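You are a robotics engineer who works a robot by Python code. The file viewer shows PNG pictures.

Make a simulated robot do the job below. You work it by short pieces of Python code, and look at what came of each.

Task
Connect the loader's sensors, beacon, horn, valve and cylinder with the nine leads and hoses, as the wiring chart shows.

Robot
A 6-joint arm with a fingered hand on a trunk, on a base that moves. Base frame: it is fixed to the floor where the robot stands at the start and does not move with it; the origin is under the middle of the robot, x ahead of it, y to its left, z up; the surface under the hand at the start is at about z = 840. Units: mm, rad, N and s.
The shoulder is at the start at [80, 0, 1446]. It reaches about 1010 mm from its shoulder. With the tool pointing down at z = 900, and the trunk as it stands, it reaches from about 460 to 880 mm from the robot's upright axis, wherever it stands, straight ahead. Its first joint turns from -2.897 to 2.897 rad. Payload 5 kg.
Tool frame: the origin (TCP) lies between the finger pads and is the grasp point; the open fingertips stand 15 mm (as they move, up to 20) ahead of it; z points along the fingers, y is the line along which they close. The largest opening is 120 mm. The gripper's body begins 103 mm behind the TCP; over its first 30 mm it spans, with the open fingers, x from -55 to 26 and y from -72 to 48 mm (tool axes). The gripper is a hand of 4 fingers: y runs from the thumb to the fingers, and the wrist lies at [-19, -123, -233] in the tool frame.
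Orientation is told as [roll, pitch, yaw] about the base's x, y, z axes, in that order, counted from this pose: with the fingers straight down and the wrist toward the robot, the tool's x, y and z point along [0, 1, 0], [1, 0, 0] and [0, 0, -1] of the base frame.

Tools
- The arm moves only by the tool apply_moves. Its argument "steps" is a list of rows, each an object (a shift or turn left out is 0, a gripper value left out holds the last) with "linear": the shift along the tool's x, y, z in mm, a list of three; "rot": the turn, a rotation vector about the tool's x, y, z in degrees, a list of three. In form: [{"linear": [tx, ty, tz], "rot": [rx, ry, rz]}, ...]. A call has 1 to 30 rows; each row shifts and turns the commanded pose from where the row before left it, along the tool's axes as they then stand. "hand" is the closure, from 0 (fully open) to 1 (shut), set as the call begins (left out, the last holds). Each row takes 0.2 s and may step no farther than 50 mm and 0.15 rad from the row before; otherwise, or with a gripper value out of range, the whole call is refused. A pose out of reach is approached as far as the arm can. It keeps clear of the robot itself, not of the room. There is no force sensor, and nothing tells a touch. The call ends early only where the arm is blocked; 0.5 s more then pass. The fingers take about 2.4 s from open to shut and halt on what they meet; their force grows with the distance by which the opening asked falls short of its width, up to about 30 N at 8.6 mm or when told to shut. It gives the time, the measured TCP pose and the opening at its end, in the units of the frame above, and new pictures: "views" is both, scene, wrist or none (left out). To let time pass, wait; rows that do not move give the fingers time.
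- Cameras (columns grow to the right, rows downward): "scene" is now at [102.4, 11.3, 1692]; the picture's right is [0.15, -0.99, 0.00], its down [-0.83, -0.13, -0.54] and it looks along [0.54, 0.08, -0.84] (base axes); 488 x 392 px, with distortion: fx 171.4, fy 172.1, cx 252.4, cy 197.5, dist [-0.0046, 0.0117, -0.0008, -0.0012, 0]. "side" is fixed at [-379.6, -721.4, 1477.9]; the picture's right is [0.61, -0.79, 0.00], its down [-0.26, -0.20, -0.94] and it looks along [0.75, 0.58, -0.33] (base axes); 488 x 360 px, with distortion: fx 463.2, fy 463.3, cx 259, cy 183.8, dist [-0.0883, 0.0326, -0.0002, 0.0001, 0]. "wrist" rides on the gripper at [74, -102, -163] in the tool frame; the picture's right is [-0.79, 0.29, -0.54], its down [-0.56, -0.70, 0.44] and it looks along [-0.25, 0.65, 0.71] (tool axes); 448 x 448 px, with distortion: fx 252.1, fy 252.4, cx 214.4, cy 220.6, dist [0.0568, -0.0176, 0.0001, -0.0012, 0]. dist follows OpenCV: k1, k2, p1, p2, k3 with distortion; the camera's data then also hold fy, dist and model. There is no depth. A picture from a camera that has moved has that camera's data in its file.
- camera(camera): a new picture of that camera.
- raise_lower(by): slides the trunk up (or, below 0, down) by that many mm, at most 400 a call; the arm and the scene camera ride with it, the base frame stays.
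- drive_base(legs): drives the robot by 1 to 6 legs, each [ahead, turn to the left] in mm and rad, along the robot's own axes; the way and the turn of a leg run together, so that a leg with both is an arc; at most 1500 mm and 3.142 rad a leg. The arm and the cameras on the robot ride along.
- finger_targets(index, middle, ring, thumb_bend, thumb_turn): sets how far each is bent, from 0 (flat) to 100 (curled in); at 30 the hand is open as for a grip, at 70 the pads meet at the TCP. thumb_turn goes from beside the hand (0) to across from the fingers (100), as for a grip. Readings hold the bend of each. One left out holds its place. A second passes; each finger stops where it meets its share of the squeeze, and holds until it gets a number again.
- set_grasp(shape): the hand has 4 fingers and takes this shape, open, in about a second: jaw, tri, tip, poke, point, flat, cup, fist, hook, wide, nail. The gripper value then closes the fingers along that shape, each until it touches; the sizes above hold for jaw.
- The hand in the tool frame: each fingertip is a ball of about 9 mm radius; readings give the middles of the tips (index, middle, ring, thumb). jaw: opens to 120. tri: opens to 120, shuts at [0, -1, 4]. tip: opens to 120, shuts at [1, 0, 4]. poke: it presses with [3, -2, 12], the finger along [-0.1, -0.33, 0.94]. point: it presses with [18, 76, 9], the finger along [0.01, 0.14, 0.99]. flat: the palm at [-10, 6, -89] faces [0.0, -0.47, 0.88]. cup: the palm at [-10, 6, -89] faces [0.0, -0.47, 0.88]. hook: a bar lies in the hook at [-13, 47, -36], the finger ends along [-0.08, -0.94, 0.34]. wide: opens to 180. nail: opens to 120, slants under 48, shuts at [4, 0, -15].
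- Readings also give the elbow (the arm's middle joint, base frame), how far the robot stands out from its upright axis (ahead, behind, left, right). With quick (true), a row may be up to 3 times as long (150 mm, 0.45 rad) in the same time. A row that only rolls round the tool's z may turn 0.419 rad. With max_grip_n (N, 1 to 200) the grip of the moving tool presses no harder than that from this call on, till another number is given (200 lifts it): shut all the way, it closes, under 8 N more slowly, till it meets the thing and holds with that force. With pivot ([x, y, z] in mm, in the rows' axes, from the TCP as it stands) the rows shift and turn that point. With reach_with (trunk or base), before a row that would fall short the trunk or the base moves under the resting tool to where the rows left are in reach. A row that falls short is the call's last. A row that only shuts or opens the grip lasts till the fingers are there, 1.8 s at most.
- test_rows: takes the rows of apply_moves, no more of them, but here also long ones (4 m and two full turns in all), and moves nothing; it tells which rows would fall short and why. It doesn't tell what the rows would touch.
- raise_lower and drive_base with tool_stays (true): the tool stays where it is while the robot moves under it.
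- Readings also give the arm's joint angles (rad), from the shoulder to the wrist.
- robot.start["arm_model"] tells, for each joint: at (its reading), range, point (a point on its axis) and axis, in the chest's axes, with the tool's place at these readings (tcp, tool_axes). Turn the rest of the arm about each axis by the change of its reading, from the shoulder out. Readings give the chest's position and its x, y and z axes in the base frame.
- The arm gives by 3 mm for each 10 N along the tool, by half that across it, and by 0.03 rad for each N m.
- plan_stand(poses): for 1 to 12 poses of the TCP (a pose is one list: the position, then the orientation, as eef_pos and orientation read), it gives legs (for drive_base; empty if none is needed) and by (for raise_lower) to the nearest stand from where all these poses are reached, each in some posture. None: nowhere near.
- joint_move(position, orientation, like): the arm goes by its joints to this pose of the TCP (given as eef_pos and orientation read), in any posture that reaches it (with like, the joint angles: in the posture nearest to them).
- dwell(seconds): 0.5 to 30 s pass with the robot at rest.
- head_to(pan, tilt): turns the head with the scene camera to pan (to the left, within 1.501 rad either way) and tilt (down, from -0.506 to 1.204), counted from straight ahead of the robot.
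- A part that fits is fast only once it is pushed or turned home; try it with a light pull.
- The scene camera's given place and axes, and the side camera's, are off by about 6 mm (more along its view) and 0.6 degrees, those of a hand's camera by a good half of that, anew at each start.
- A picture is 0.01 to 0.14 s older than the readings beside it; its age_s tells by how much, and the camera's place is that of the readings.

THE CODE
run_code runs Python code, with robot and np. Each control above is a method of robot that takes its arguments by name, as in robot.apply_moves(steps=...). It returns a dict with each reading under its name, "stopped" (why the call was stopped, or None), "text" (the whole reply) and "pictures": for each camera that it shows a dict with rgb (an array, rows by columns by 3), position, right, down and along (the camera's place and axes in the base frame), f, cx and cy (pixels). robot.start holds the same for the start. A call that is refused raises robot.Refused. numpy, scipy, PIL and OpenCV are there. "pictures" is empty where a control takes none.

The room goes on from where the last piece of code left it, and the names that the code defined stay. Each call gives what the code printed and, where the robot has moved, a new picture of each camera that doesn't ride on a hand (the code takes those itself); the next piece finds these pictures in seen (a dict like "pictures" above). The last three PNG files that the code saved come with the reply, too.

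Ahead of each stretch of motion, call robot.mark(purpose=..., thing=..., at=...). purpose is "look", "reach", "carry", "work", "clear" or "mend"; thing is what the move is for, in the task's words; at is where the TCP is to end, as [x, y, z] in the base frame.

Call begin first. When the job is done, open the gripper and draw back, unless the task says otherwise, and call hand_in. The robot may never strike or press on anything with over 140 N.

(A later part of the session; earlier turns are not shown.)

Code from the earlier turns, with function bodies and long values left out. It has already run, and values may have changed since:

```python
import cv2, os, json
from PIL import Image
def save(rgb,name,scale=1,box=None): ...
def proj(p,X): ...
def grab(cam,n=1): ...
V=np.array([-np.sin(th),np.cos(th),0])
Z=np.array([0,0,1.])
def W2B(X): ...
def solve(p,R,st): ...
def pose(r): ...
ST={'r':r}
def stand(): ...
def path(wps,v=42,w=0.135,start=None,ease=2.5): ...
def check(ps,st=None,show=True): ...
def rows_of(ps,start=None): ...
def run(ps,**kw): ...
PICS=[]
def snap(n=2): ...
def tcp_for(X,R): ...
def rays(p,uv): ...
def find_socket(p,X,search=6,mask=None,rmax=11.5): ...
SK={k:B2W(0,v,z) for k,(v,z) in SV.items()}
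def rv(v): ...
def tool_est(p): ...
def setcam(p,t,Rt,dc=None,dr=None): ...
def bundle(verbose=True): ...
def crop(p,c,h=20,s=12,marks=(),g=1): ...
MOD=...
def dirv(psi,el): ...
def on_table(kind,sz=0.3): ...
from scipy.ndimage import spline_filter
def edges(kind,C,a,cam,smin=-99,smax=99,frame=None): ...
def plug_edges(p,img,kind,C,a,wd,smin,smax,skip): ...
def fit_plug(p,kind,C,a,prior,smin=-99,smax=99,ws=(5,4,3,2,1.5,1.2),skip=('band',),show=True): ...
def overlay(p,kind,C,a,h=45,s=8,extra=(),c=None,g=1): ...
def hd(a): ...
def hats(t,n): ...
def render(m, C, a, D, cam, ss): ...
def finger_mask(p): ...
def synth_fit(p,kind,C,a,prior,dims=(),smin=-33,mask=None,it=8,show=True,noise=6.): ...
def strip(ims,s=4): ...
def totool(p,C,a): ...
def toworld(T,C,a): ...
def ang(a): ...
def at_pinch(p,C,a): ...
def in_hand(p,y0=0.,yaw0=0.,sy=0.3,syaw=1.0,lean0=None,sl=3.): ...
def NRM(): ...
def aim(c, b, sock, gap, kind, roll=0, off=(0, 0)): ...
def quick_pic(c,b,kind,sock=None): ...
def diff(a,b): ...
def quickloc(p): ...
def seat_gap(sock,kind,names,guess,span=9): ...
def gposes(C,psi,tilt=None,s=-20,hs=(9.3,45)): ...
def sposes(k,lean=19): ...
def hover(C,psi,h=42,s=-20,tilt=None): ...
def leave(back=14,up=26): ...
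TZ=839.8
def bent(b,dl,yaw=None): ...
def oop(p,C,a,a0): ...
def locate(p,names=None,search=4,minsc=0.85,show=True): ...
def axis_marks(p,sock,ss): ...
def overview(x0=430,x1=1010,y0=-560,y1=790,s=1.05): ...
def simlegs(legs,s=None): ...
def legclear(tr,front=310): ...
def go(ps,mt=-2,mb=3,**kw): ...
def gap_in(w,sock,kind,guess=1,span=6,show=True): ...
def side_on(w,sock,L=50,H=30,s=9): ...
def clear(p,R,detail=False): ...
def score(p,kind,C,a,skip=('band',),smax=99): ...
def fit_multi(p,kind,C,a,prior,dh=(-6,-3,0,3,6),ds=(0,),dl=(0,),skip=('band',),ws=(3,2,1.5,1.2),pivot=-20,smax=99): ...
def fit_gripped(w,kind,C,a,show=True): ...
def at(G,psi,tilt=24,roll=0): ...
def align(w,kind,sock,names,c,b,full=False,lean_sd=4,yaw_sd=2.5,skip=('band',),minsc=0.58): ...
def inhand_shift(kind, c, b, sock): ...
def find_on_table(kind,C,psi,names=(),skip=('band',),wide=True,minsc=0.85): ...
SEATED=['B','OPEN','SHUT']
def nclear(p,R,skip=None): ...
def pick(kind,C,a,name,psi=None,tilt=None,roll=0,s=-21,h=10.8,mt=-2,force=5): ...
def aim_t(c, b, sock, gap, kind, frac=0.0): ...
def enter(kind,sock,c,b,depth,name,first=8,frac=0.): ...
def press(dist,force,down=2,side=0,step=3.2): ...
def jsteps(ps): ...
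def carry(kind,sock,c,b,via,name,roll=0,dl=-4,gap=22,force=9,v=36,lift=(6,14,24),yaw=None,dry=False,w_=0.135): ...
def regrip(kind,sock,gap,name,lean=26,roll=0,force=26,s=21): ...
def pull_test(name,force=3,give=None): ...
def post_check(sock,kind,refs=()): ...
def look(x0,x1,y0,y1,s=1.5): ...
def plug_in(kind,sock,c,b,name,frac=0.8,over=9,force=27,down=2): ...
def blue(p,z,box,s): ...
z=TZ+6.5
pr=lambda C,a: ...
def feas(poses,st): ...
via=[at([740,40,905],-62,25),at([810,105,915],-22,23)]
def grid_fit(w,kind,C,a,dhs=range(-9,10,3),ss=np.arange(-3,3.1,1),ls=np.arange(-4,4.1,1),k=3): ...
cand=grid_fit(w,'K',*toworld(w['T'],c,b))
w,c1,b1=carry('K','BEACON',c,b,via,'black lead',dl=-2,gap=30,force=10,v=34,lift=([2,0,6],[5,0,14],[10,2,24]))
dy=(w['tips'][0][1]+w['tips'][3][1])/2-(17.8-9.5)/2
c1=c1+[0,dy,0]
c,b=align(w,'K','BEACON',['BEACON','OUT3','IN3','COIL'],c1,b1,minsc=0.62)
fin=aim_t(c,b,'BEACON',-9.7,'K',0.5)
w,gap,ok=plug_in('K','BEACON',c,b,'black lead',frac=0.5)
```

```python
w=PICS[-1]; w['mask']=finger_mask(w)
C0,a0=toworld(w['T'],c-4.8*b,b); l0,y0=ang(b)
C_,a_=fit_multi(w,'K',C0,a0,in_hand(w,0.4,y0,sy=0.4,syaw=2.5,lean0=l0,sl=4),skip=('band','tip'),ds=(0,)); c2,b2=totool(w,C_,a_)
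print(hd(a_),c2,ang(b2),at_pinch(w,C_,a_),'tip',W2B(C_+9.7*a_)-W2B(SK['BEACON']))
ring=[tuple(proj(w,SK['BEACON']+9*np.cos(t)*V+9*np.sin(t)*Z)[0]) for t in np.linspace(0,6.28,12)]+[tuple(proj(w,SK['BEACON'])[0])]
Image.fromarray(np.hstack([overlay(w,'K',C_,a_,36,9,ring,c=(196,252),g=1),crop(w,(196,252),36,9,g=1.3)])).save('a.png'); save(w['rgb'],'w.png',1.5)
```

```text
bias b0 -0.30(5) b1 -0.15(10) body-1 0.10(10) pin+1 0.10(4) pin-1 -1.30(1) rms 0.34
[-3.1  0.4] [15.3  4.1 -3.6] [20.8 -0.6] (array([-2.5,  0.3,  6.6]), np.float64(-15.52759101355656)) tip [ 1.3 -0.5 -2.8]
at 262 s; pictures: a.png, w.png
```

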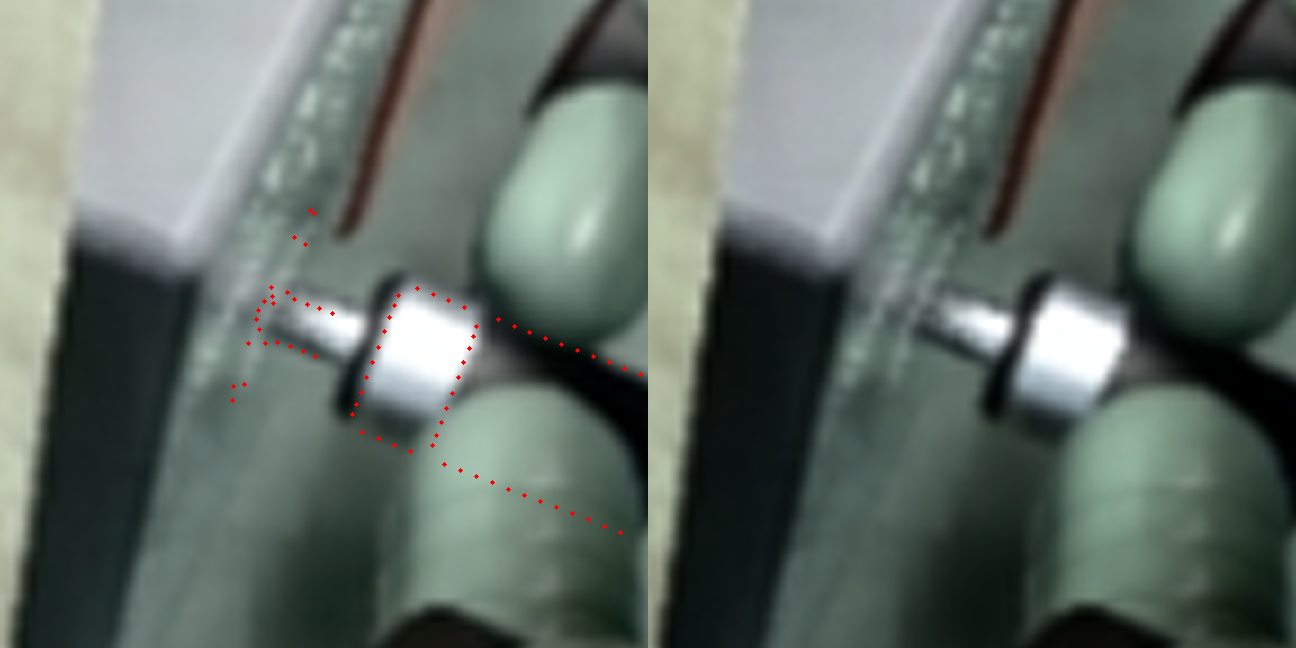

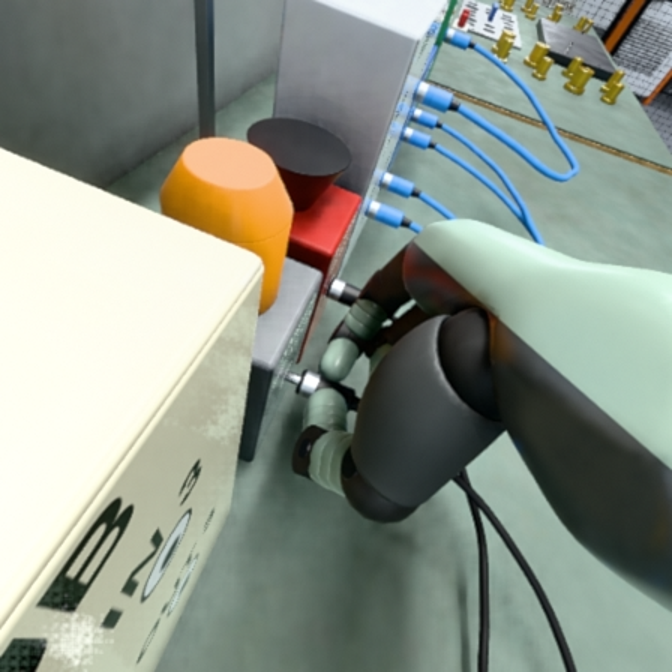

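```python
ST['cmd']=w['T']; c,b=c2+np.array([0,-0.2,-0.3]),b2
p0,Ra=ST['cmd']
robot.mark(purpose='mend',thing='black lead',at=aim_t(c,b,'BEACON',-5,'K',0)[0].tolist())
ps=[(p0-2.5*NRM()+0.5*Z,Ra),aim_t(c,b,'BEACON',2,'K',0),aim_t(c,b,'BEACON',1.5,'K',0)]+[aim_t(c,b,'BEACON',g,'K',0) for g in (0,-2,-4,-5)]
go(ps); w,g,s,gap,i1=inhand_shift('K',c,b,'BEACON'); Image.fromarray(i1).save('a.png')
```

```text
rows 7 margin 0.80 table 49.9 boxes 10.3 elbow x 261 z 1150 q3 1.13
t 263.9 pos [914.2 123.1 886.2] err [ 0.4 -1.   0.6] rot err deg [ 0.1  0.  -0. ] open 9.4 H 1515.5 tips [4.5, 16.2, -15.7] [2.4, -9.6, -16.9]
 loc [] [0. 0. 0. 0. 0. 0.] res px 0.00
 slid 2.8 (support 10) face-socket [-6.7 -0.2  0.1] chest 0.0003
at 264 s; pictures: scene, side, a.png
```

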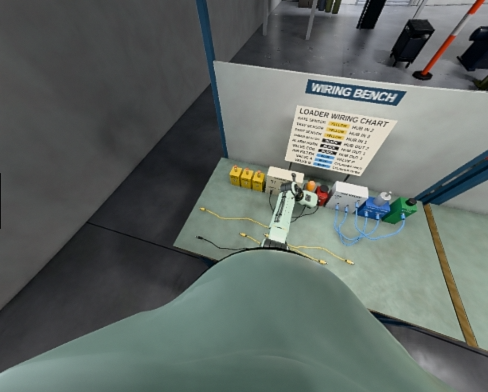

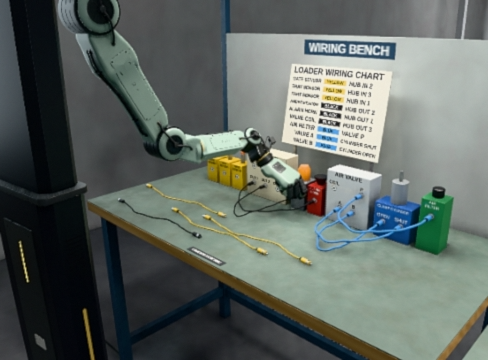

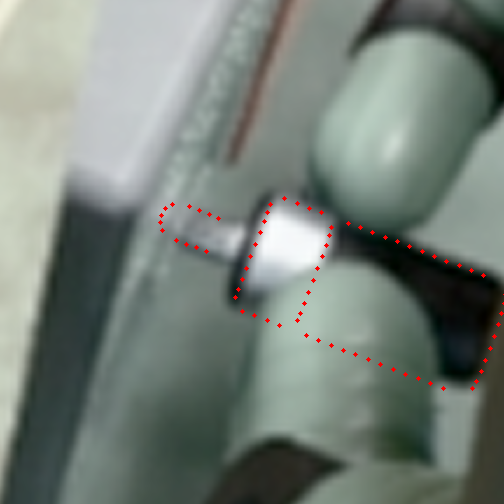

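```python
w=PICS[-1]; w['mask']=finger_mask(w)
C0,a0=toworld(w['T'],c-3*b,b); l0,y0=ang(b)
C_,a_=fit_multi(w,'K',C0,a0,in_hand(w,0.4,y0,sy=0.4,syaw=2.5,lean0=l0,sl=4),skip=('band','tip'),ds=(0,)); c2,b2=totool(w,C_,a_)
print(hd(a_),c2,ang(b2),at_pinch(w,C_,a_),'tip',W2B(C_+9.7*a_)-W2B(SK['BEACON']))
ring=[tuple(proj(w,SK['BEACON']+9*np.cos(t)*V+9*np.sin(t)*Z)[0]) for t in np.linspace(0,6.28,12)]+[tuple(proj(w,SK['BEACON'])[0])]
cc=proj(w,C_)[0]
Image.fromarray(np.hstack([overlay(w,'K',C_,a_,36,9,ring,c=cc,g=1),crop(w,cc,36,9,g=0.8)])).save('a.png')
im=[side_on(p,'BEACON',40,24,12) for p in PICS[-2:]]+[side_on(PICS[i],s_,40,24,12) for i,s_ in ((77,'OUT2'),(69,'OUT1'),(61,'HORN'))]
Image.fromarray(np.vstack([np.hstack(im[:2]+[im[0]*0]),np.hstack(im[2:])])).save('b.png')
```

```text
bias b0 -0.20(3) b1 -0.10(10) body-1 0.10(9) pin+1 0.25(4) pin-1 1.40(1) rms 0.34
[-2.  -3.2] [12.4  3.3 -5.2] [24.4 -1.7] (array([-2.6,  0.3,  5.9]), np.float64(-12.722102705341504)) tip [ 2.6  1.  -0.3]
at 264 s; pictures: a.png, b.png
```

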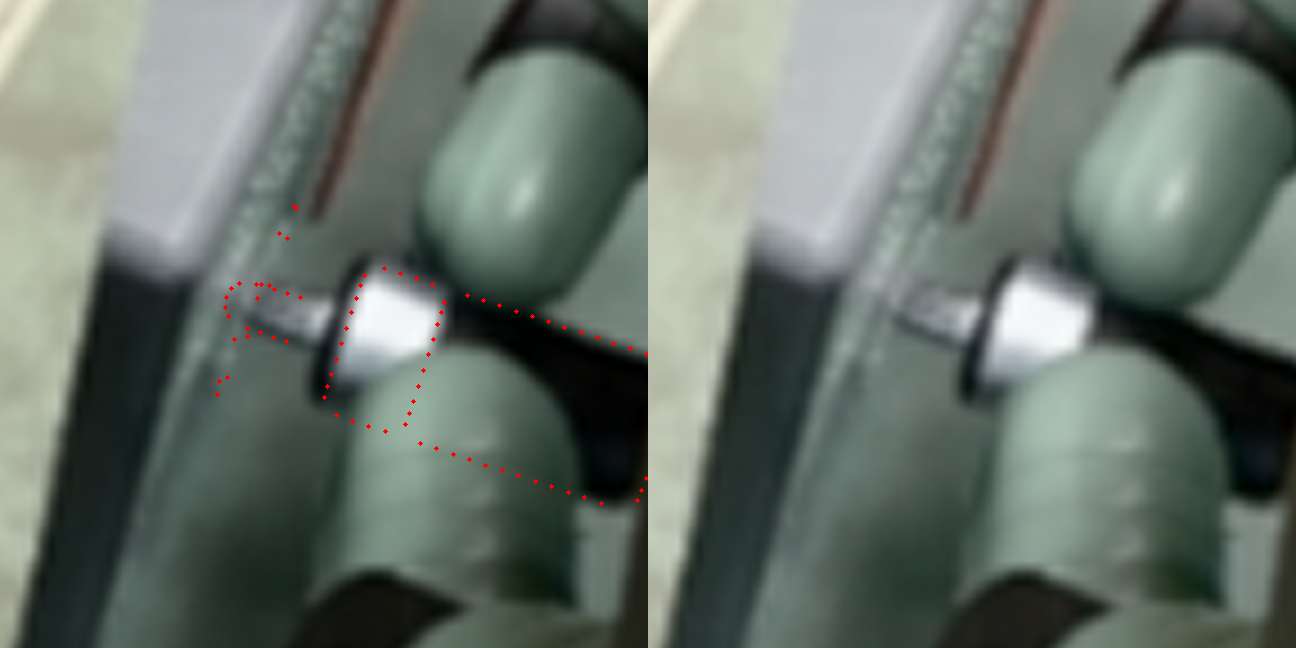

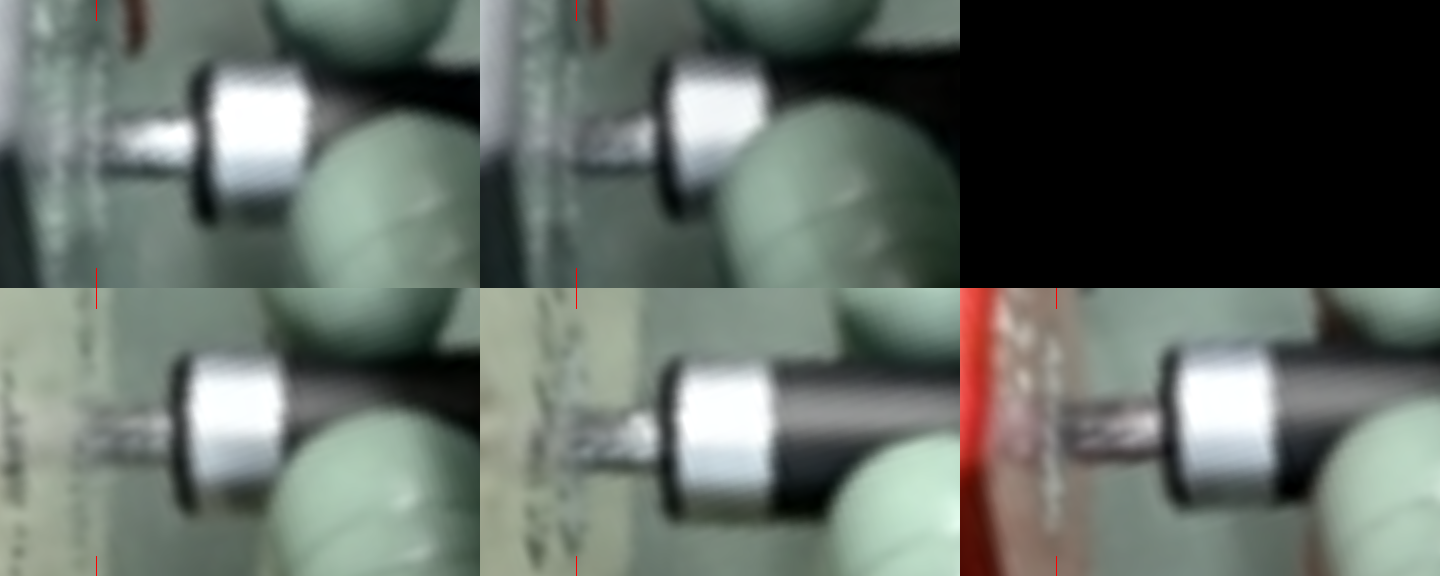

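```python
c,b=c2,b2; ST['cmd']=w['T']
robot.mark(purpose='work',thing='black lead',at=(ST['cmd'][0]+7*NRM()).tolist())
p0,Ra=ST['cmd']; n=NRM()
go([(p0+0.5*n,Ra)]+[(p0+k*n-min(1,k/10)*2*Z,Ra) for k in (2,4.5,7,9.5,12,14,15,15.5)],hand=1.0,max_grip_n=28,mb=-7)
w,g,s,gap,i2=inhand_shift('K',c,b,'BEACON'); Image.fromarray(np.hstack([i2])).save('a.png'); Image.fromarray(side_on(w,'BEACON')).save('b.png')
```

```text
rows 9 margin 0.81 table 50.2 boxes -6.0 elbow x 270 z 1155 q3 1.03
t 266.0 pos [923.8 123.8 883.5] err [-6.2  0.9 -0.3] rot err deg [-0.2  0.1 -0.3] open 7.8 H 1514.2 tips [4.5, 16.2, -15.7] [0.6, -8.3, -16.9]
 loc [] [0. 0. 0. 0. 0. 0.] res px 0.00
 slid 3.0 (support 9) face-socket [-0.7  1.  -1.9] chest 0.0016
at 266 s; pictures: scene, side, a.png, b.png
```

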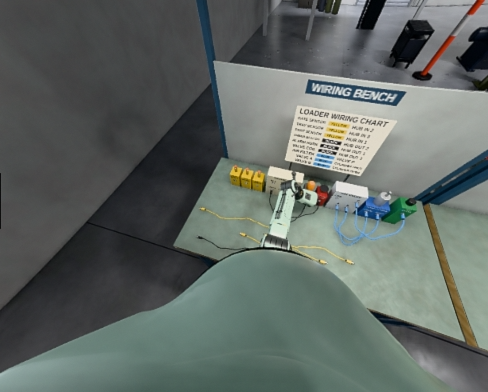

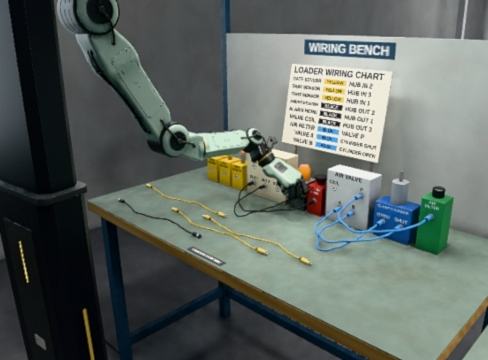

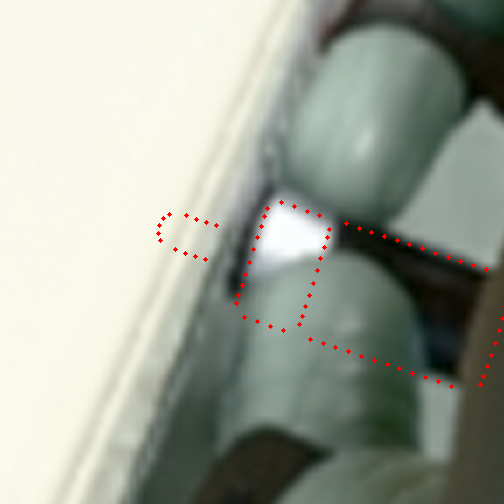

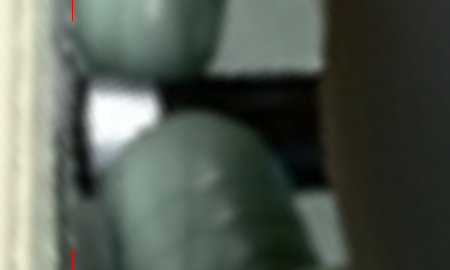

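```python
pull_test('black lead',give=7); w=post_check('BEACON','K'); ST['cmd']=w['T']
Image.fromarray(np.hstack([overlay(w,'K',SK['BEACON'],NRM(),40,7,g=0.8),cv2.resize(w['rgb'],(560,560))])).save('a.png')
```

```text
t 267.5 pos [920.3 124.3 885.3] err [1.7 0.3 1.5] rot err deg [-0.1 -0.  -0.2] open 9.0 H 1514.9 tips [4.5, 16.2, -15.7] [3.4, -10.2, -15.9]
 chest -0.0003
 loc [] [0. 0. 0. 0. 0. 0.] res px 0.00
  BEACON face-socket [-0.1  0.3  0. ]
 pinch (array([-2.4,  0.3,  6. ]), np.float64(-12.54369223015598))
at 267 s; pictures: scene, side, b.png, a.png
```

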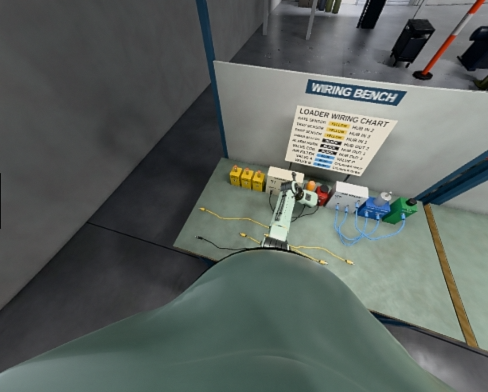

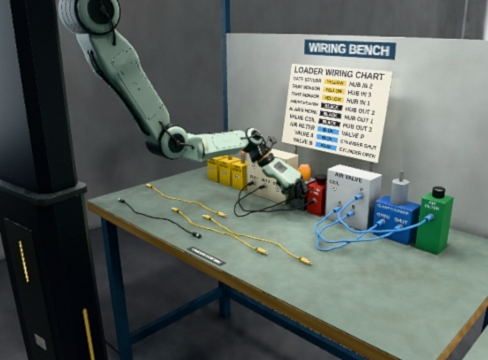

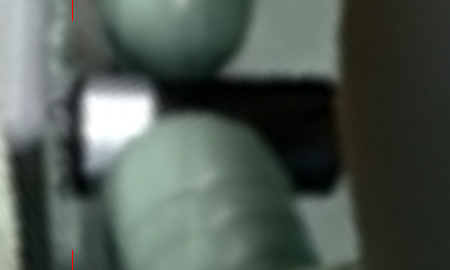

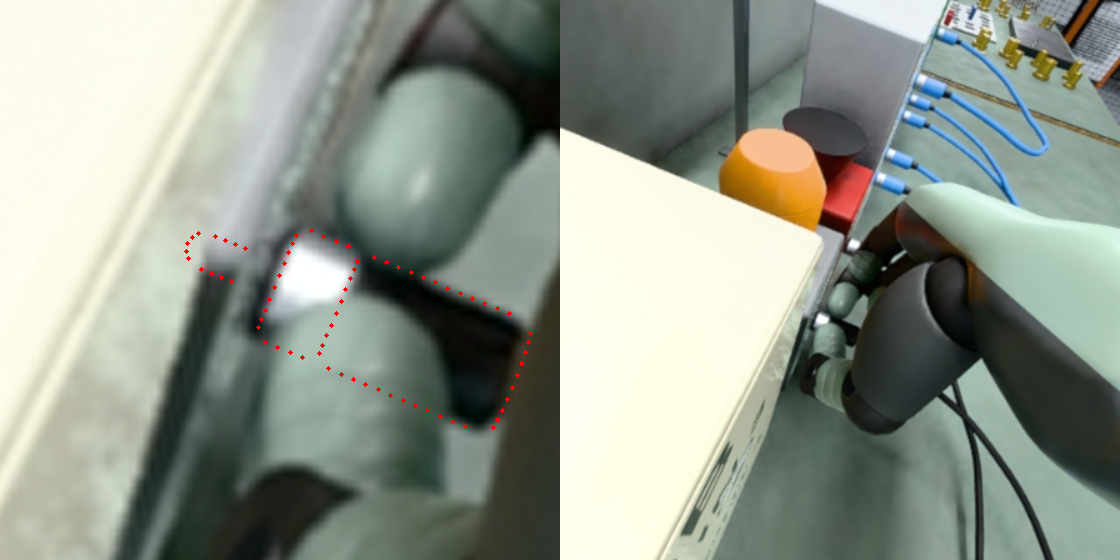

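```python
SEATED.append('BEACON')
Cg=np.array([588,695,z]); hv=hover(Cg,85,36)
ps=[ST['cmd']]*2+path([leave(16,24),at([820,260,965],22),at([665,570,950],72),hv],v=46)
o=check(ps); print(o[:,3].round()); print(min(nclear(*x) for x in ps[2:])); jsteps(ps)
print(robot.test_rows(steps=rows_of(ps)[:30])['text'][:300])
```

```text
rows 20 margin 0.56 table 35.6 boxes 3.3 elbow x 37 z 1106 q3 1.10
[275. 275. 263. 229. 189. 158. 128. 100.  77.  60.  49.  41.  38.  37.  39.  43.  48.  53.  57.  59.]
(9.7, 'BEACON', 0)
 max joint step [0.11, 0.11, 0.0, 0.19, 0.05, 0.05, 0.12] q5 range -1.28 -1.02
every row is in reach
fingertips at the last pose, as now bent (base frame): [[586.0, 677.0, 884.0], [562.0, 644.0, 924.0], [557.0, 622.0, 923.0], [560.0, 679.0, 884.0]]
at 267 s; pictures: scene, side
```

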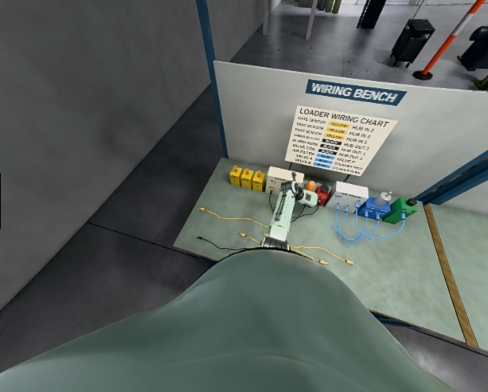

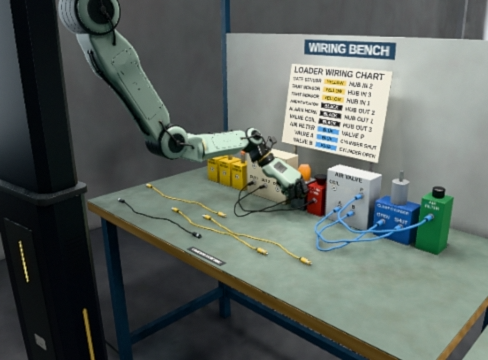

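```python
robot.mark(purpose='reach',thing='last black lead',at=hv[0].tolist())
go(ps,hand=0.8,max_grip_n=5,mb=2)
w,C,a=find_on_table('K',(588,695),85,['GATE','TRAY'],skip=('band','pin','tip'))
Image.fromarray(overview()).save('b.png')
```

```text
rows 20 margin 0.56 table 35.6 boxes 3.3 elbow x 37 z 1106 q3 1.10
t 272.7 pos [567.5 681.5 869.1] err [-1.2  1.1 -0.4] rot err deg [-0.2 -0.4 -0.4] open 25.1 H 1514.9 tips [4.2, 20.7, -14.6] [2.5, -22.8, -15.8]
 loc ['GATE', 'TRAY'] [ 0.1  0.2  0.1 -0.2 -0.2  0.3] res px 0.01
  bias b0 0.00(10) b1 -0.10(10) body+1 0.80(1) body-1 0.10(12) rear 0.00(2) rms 0.19
 plug [586.1 697.9 846.3] [85.2 -0. ]
at 273 s; pictures: scene, side, a.png, b.png
```

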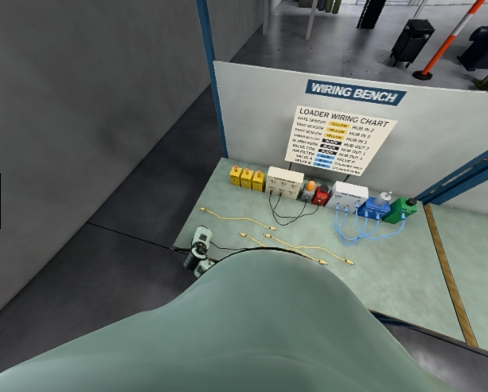

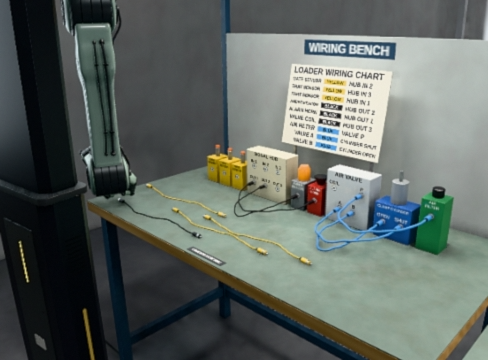

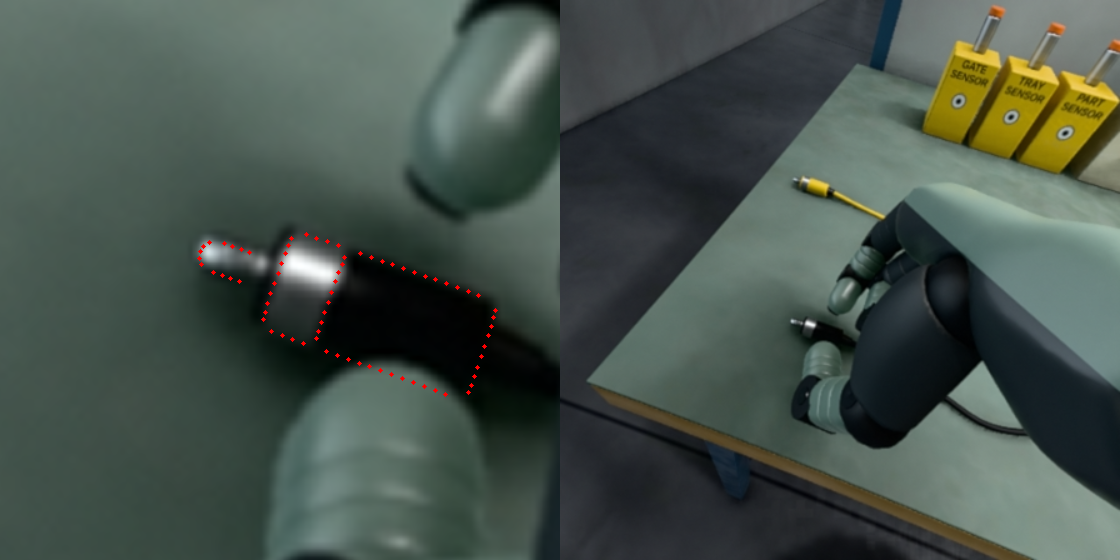

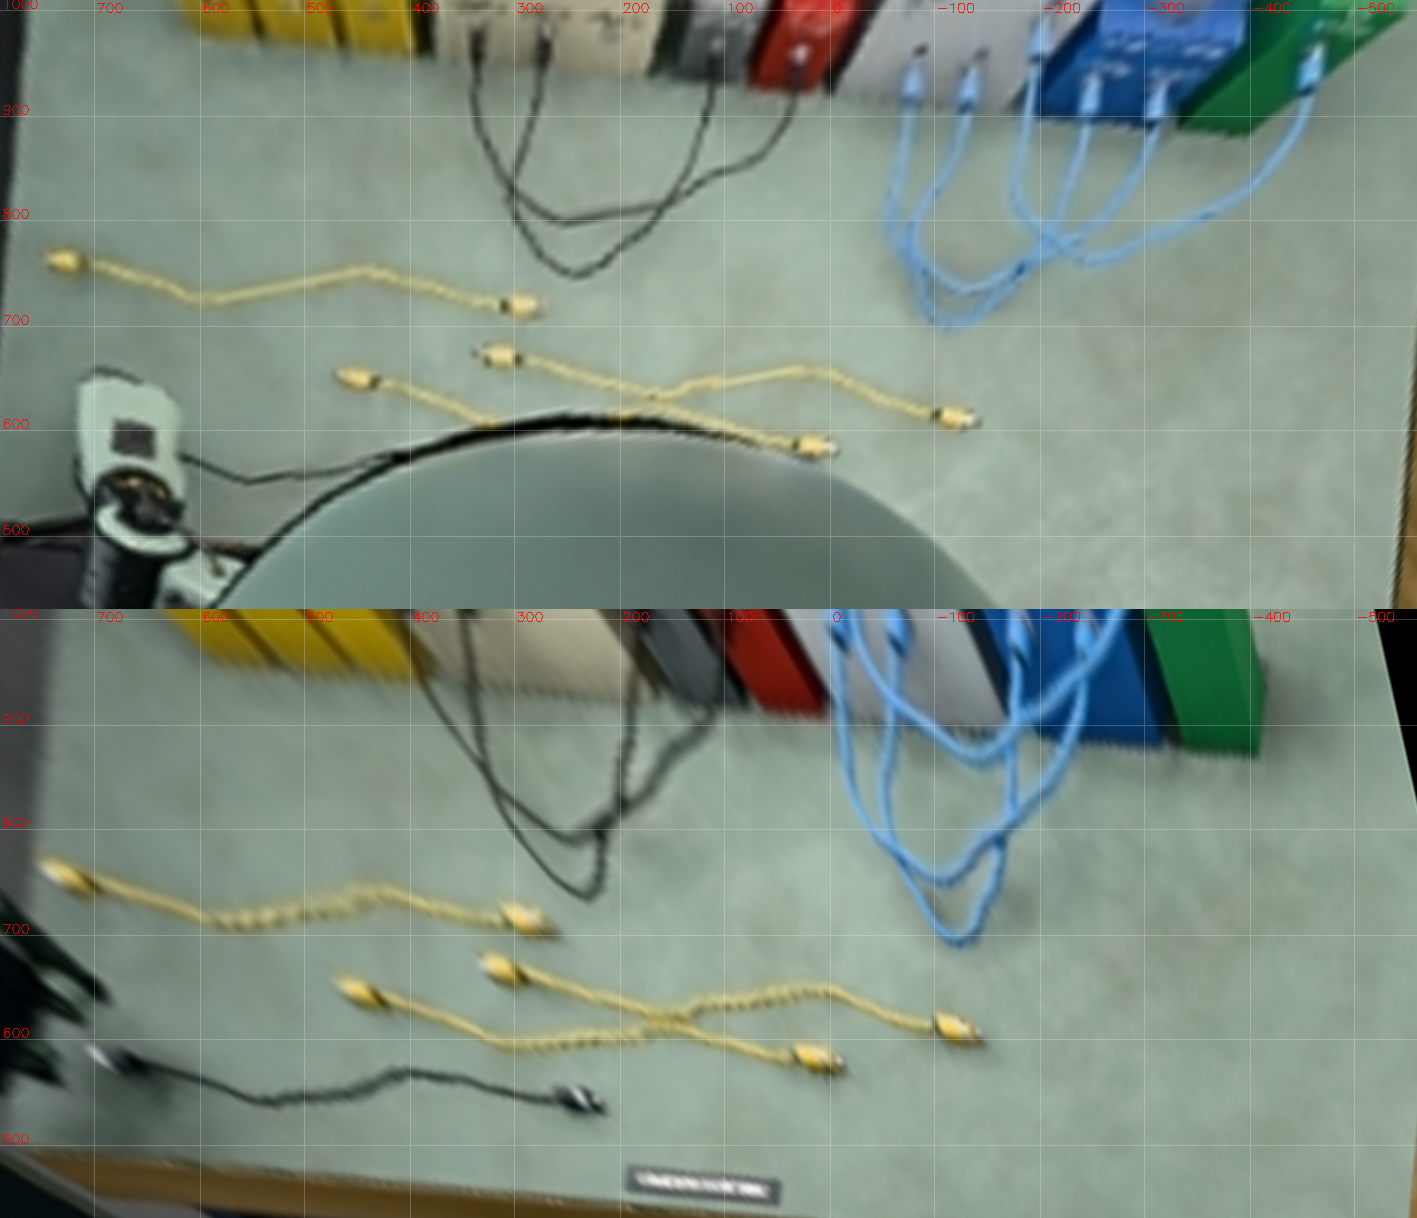

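```python
w,c,b=pick('K',C,a,'last black lead',s=-21.5,h=10.4,mt=-2.5)
via=[at([615,590,1090],84,42),at([665,420,1285],84,58),at([700,290,1340],80,64),at([705,190,1322],72,64),at([708,120,1225],58,58),at([735,30,1095],28,42),at([805,-18,1000],3,28)]
ps=carry('K','COIL',c,b,via,'last black lead',dl=-4,gap=30,force=10,dry=True,v=42)
o=check(ps); print(o[:,0].round(2)); print(o[:,3].round())
```

```text
rows 5 margin 0.80 table 0.7 boxes 339.6 elbow x 60 z 1107 q3 1.65
t 274.1 pos [586.4 680.7 834.7] err [0.8 1.4 0.1] rot err deg [0.2 0.4 0.1] open 25.1 H 1514.2 tips [4.2, 20.7, -14.6] [2.5, -22.2, -16.0]
t 275.6 pos [586.4 678.7 833.6] err [ 0.8 -0.6 -1. ] rot err deg [-0.   0.6  0. ] open 8.3 H 1514.2 tips [3.9, 11.0, -14.9] [2.4, -17.2, -17.2]
 loc [] [0. 0. 0. 0. 0. 0.] res px 0.00
  bias b0 0.00(10) b1 0.00(10) body-1 0.00(11) tip -0.40(5) rms 0.25
 gripped [584.1 697.7 846.3] [88.8 -0.6] tool [22.2 -4.  -4.2] [24.6 -3.5] (array([-1.1,  0.4,  2.6]), np.float64(-22.26643981115809))
 neighbours on the way (57.2, 'P', 2) seated (46.5, 'P', 2) [112.6  12. ] 0.8
rows 35 margin -0.08 table 5.7 boxes 51.7 elbow x -9 z 1106 q3 1.34
 max joint step [0.16, 0.09, 0.0, 0.17, 0.2, 0.12, 0.19] q5 range -1.82 -0.9
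rows 35 margin -0.08 table 5.7 boxes 51.7 elbow x -9 z 1106 q3 1.34
[ 0.9  0.9  0.8  0.7  0.6  0.5  0.4  0.3  0.2  0.1  0.  -0.  -0.1 -0.1 -0.1 -0.   0.   0.1  0.1  0.2  0.2  0.2  0.3  0.3  0.4  0.4  0.4  0.4  0.5  0.6  0.7
  0.8  0.8  0.8  0.8]
[ 63.  62.  61.  53.  41.  29.  16.   4.  -6.  -9.  -4.  11.  37.  69. 103. 133. 159. 176. 181. 177. 171. 159. 144. 130. 120. 113. 108. 104. 104. 113. 131.
 156. 190. 225. 245.]
at 276 s; pictures: scene, side, g.png
```

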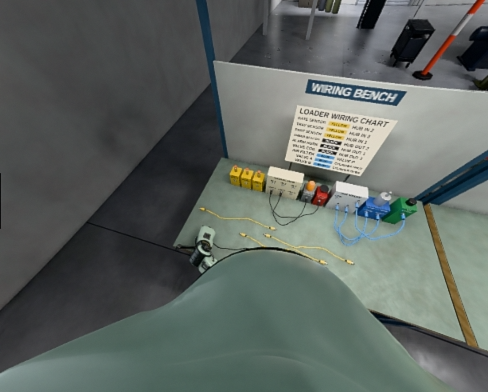

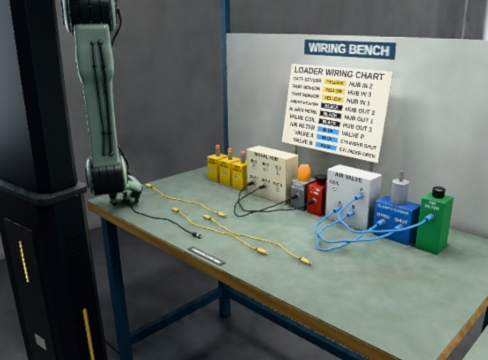

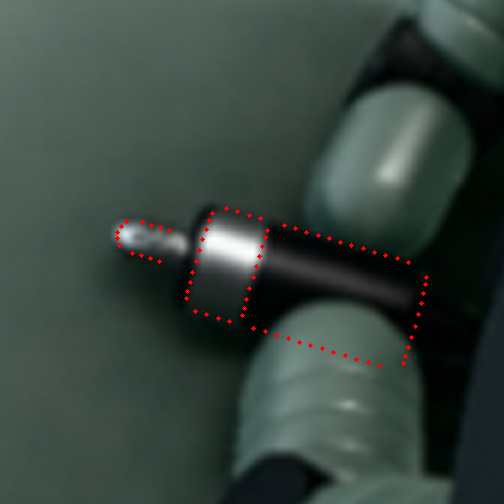

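```python
st=stand()
for G in ([625,590,1090],[675,430,1275],[705,300,1340],[705,190,1322]):
    print(G)
    for tl in (42,) if G[2]<1100 else (55,66):
      for rl in (0,-15,15):
        row=[]
        for psi in (60,75,90,105,120):
            q,m,el=solve(*at(G,psi,tl,rl),st); row.append(None if q is None else '%.2f/%d'%(m,el[0]))
        print('  tilt',tl,'roll',rl,row)
print(solve(*at([665,420,1285],84,58),st)[0].round(2), [j['range'] for j in robot.start['arm_model']['joints']] if 'joints' in robot.start['arm_model'] else robot.start['arm_model'].keys())
```

```text
[625, 590, 1090]
  tilt 42 roll 0 ['0.23/30', '0.19/5', '0.22/4', '0.28/32', '0.39/77']
  tilt 42 roll -15 ['0.31/32', '0.26/-6', '0.25/-30', '0.30/-13', '0.40/32']
  tilt 42 roll 15 ['0.18/37', '0.19/33', '0.24/50', '0.32/85', '0.27/127']
[675, 430, 1275]
  tilt 55 roll 0 ['-0.21/54', '-0.12/92', '0.02/136', '0.13/180', '0.02/221']
  tilt 55 roll -15 ['-0.18/-14', '-0.11/27', '0.02/83', '0.18/135', '0.19/184']
  tilt 55 roll 15 ['-0.18/123', '-0.07/154', '0.01/188', '-0.07/223', '-0.16/257']
  tilt 66 roll 0 ['-0.15/-4', '-0.05/48', '0.09/104', '0.23/156', '0.09/203']
  tilt 66 roll -15 ['-0.10/-51', '-0.01/4', '0.12/67', '0.28/124', '0.23/177']
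  tilt 66 roll 15 ['-0.17/53', '-0.05/100', '0.10/147', '0.06/191', '-0.06/233']
[705, 300, 1340]
  tilt 55 roll 0 ['-0.13/184', '0.03/201', '0.05/224', '-0.03/252', '-0.13/283']
  tilt 55 roll -15 ['-0.15/127', '-0.00/156', '0.18/186', '0.15/219', '0.03/254']
  tilt 55 roll 15 ['-0.10/228', '-0.10/241', '-0.14/260', '-0.21/285', '-0.30/312']
  tilt 66 roll 0 ['-0.09/136', '0.08/166', '0.17/198', '0.06/233', '-0.07/269']
  tilt 66 roll -15 ['-0.07/92', '0.09/132', '0.27/170', '0.21/208', '0.06/247']
  tilt 66 roll 15 ['-0.06/179', '0.07/202', '-0.01/229', '-0.10/260', '-0.21/293']
[705, 190, 1322]
  tilt 55 roll 0 ['0.09/170', '0.09/190', '-0.01/214', '-0.12/243', '-0.24/275']
  tilt 55 roll -15 ['0.06/135', '0.24/159', '0.17/187', '0.04/218', '-0.10/252']
  tilt 55 roll 15 ['-0.05/203', '-0.11/220', '-0.18/244', '-0.28/271', '-0.39/300']
  tilt 66 roll 0 ['0.14/143', '0.20/169', '0.08/199', '-0.06/232', '-0.20/268']
  tilt 66 roll -15 ['0.15/118', '0.33/148', '0.22/180', '0.07/214', '-0.09/252']
  tilt 66 roll 15 ['0.11/171', '0.03/194', '-0.08/222', '-0.20/254', '-0.33/287']
[ 0.4 -0.   0.   2.6  0.9 -1.7  0.7] dict_keys(['at', 'range', 'point', 'axis', 'slides', 'tcp', 'tool_axes'])
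at 276 s; pictures: none, as the robot has not moved
```

```python
via=[at([645,590,1085],98,42,0),at([690,435,1275],104,60,-6),at([710,300,1340],90,66,-11),at([705,190,1322],72,65,-11),at([708,120,1225],56,58,-6),at([735,30,1095],28,42),at([805,-18,1000],3,28)]
ps=carry('K','COIL',c,b,via,'last black lead',dl=-4,gap=30,force=10,dry=True,v=42)
o=check(ps); print(o[:,0].round(2).tolist()); print(o[:,3].round())
print(robot.test_rows(steps=rows_of(ps[:30]))['text'][:300])
```

```text
neighbours on the way (57.2, 'P', 2) seated (46.5, 'P', 2) [112.6  12. ] 0.8
rows 35 margin 0.18 table 5.7 boxes 51.7 elbow x 25 z 1105 q3 1.34
 max joint step [0.13, 0.09, 0.0, 0.17, 0.2, 0.1, 0.19] q5 range -1.73 -0.9
rows 35 margin 0.18 table 5.7 boxes 51.7 elbow x 25 z 1105 q3 1.34
[0.89, 0.87, 0.83, 0.74, 0.62, 0.52, 0.43, 0.35, 0.3, 0.24, 0.21, 0.19, 0.18, 0.2, 0.24, 0.23, 0.23, 0.25, 0.27, 0.27, 0.28, 0.28, 0.3, 0.33, 0.34, 0.37, 0.4, 0.44, 0.49, 0.56, 0.67, 0.8, 0.82, 0.78, 0.76]
[ 63.  62.  61.  53.  42.  32.  25.  25.  32.  44.  61.  84. 110. 137. 161. 171. 180. 184. 176. 166. 154. 143. 130. 118. 110. 105. 102. 102. 104. 113. 131.
 156. 190. 225. 245.]
every row is in reach
fingertips at the last pose, as now bent (base frame): [[760.0, -1.0, 1060.0], [717.0, -1.0, 1088.0], [694.0, -4.0, 1082.0], [749.0, 24.0, 1061.0]]
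at 276 s; pictures: scene, side
```

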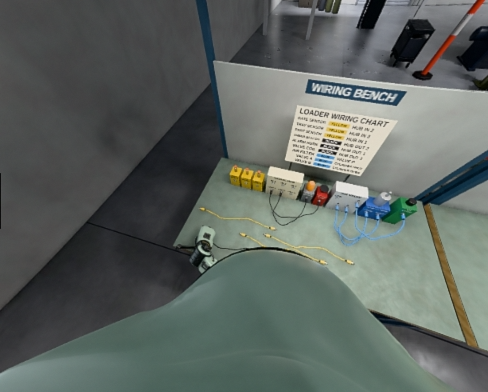

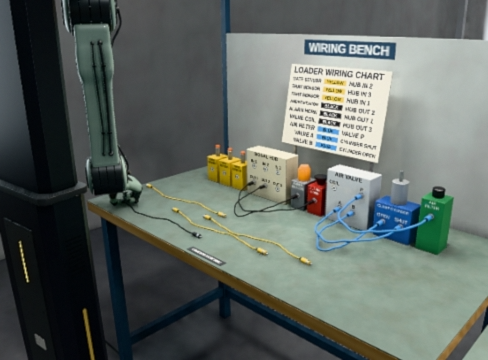

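```python
p0,Ra=ST['cmd']; up=[(p0+k*Z,Ra) for k in (6,14,26)]
top=at([706,195,1322],73,65,-11)
ps=up+path(via[:3]+[top],v=42,start=up[-1],ease=2.0)
robot.mark(purpose='carry',thing='last black lead',at=aim(c,b,'COIL',30,'K')[0].tolist())
go(ps,hand=1.0,max_grip_n=11,mt=-2.5); w=snap(); save(w['rgb'],'w.png',1.3)
d,_=grab('side',2); save(d['rgb'],'a.png',2.5,(60,20,400,300))
```

```text
rows 23 margin 0.18 table 5.7 boxes 287.3 elbow x 24 z 1105 q3 1.67
t 280.6 pos [ 710.7  205.  1312.9] err [-1.7 -1.1  0.3] rot err deg [ 0.1 -0.3  0.1] open 6.2 H 1514.2 tips [3.9, 11.0, -14.9] [3.5, -15.1, -17.3]
at 282 s; pictures: scene, side, w.png, a.png
```

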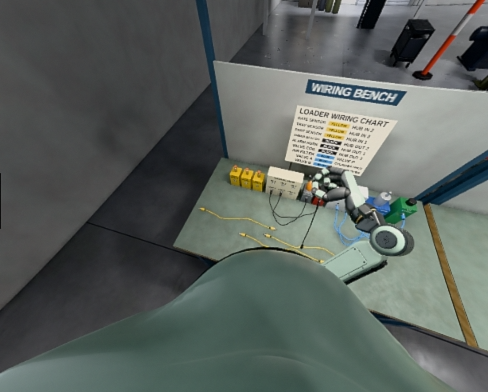

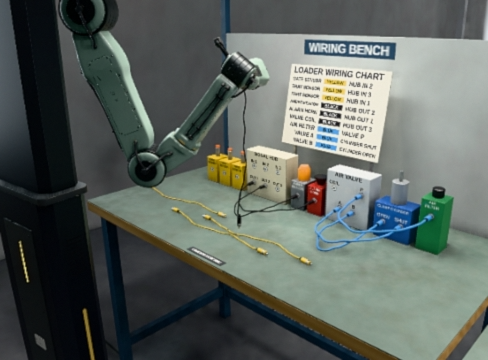

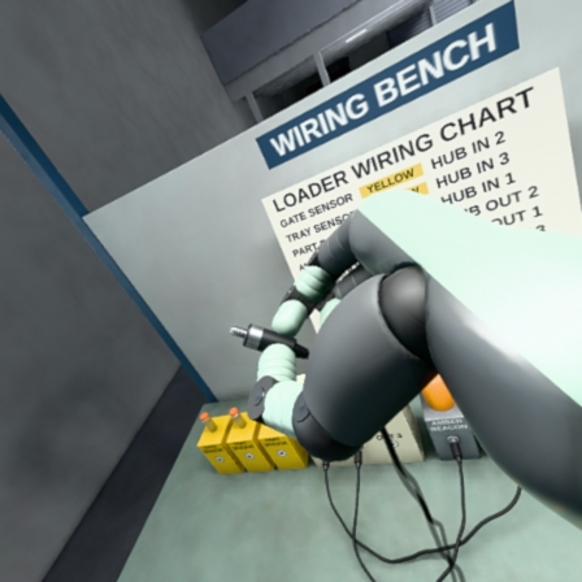

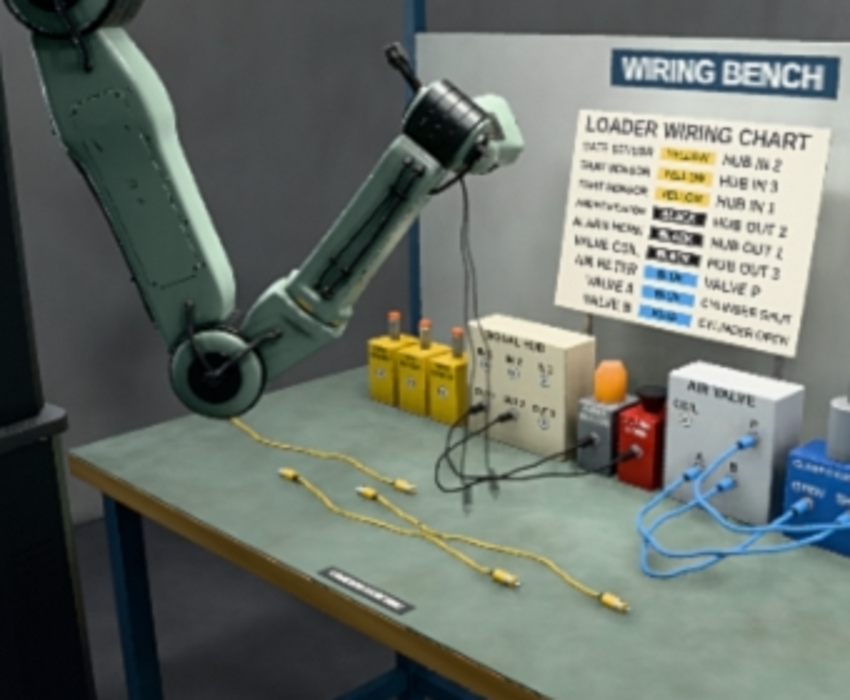

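```python
ims=[];ims2=[]
for i in range(5):
    d,_=grab('side',1); s_,_=grab('scene',1)
    ims.append(cv2.resize(d['rgb'][150:250,200:300].astype(np.uint8),None,fx=3,fy=3,interpolation=cv2.INTER_CUBIC)); ims2.append(cv2.resize(s_['rgb'][200:275,270:345].astype(np.uint8),None,fx=4,fy=4,interpolation=cv2.INTER_CUBIC))
Image.fromarray(np.vstack([np.hstack(ims),np.hstack(ims2)])).save('a.png')
for X in ([700,170,860],[700,170,880],[700,130,860],[660,170,860]): print(X,(proj(d,X)[0]-[200,150])*3,(proj(s_,X)[0]-[270,200])*4)
```

```text
[700, 170, 860] [134.6 210. ] [ 96.1 136.4]
[700, 170, 880] [134.4 193.3] [ 99.1 131. ]
[700, 130, 860] [163.2 219.2] [125.5 141.8]
[660, 170, 860] [111.1 221.9] [ 94.2 164.4]
at 286 s; pictures: a.png
```

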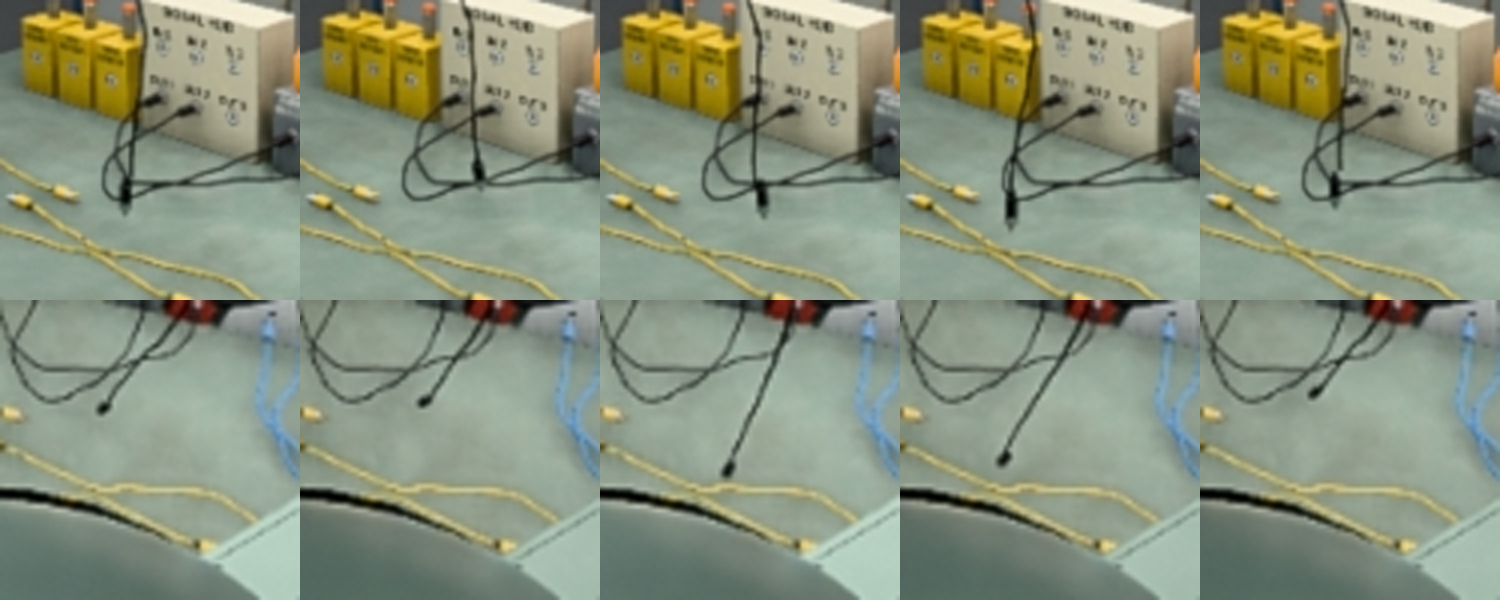

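```python
s1=at([722,197,1287],72,64,-11)
pa=path([s1],v=8,ease=1.5)[:-1]
b1=bent(b,-4,-2); c1=c+21*(b1-b); tg=aim(c1,b1,'COIL',30,'K',0); ST['roll']=0
pb=path([at([715,128,1215],56,57,-6),at([728,30,1090],30,42),at([800,-20,998],3,28),tg],v=38,start=pa[-1],ease=2.5)
go(pa+pb,hand=1.0,max_grip_n=11); w=snap(); save(w['rgb'],'w.png',1.3)
c,b=align(w,'K','COIL',['COIL'],c1,b1,minsc=0.62,lean_sd=6)
look(600,950,-100,330,1.7)
Image.open('a.png').save('b.png')
Image.fromarray(overlay(w,'K',*toworld(w['T'],c,b),62,7,[tuple(proj(w,SK['COIL'])[0])],c=(176,252),g=0.8)[150:660]).save('a.png')
```

```text
rows 20 margin 0.29 table 112.6 boxes 52.1 elbow x 100 z 1107 q3 1.35
t 293.8 pos [860.9 -29.1 946.5] err [3.6 0.8 0.1] rot err deg [-0.1 -0.2  0.1] open 6.3 H 1514.2 tips [5.0, 10.3, -15.4] [3.8, -16.6, -16.7]
90 {}
 loc [] [0. 0. 0. 0. 0. 0.] res px 0.00
  bias b0 -0.10(10) b1 -0.10(10) body+1 -0.60(1) body-1 -0.05(10) pin+1 0.25(4) rear -0.10(3) tip -0.25(4) rms 0.28
 plug [-3.5 -0.5] tool [22.6 -4.2 -2.9] [21.3 -3.8] (array([-2. ,  0.4,  5.3]), np.float64(-21.742303443350487)) tip-socket [-26.    2.7  -2.6]
at 295 s; pictures: scene, side, w.png, b.png, a.png
```

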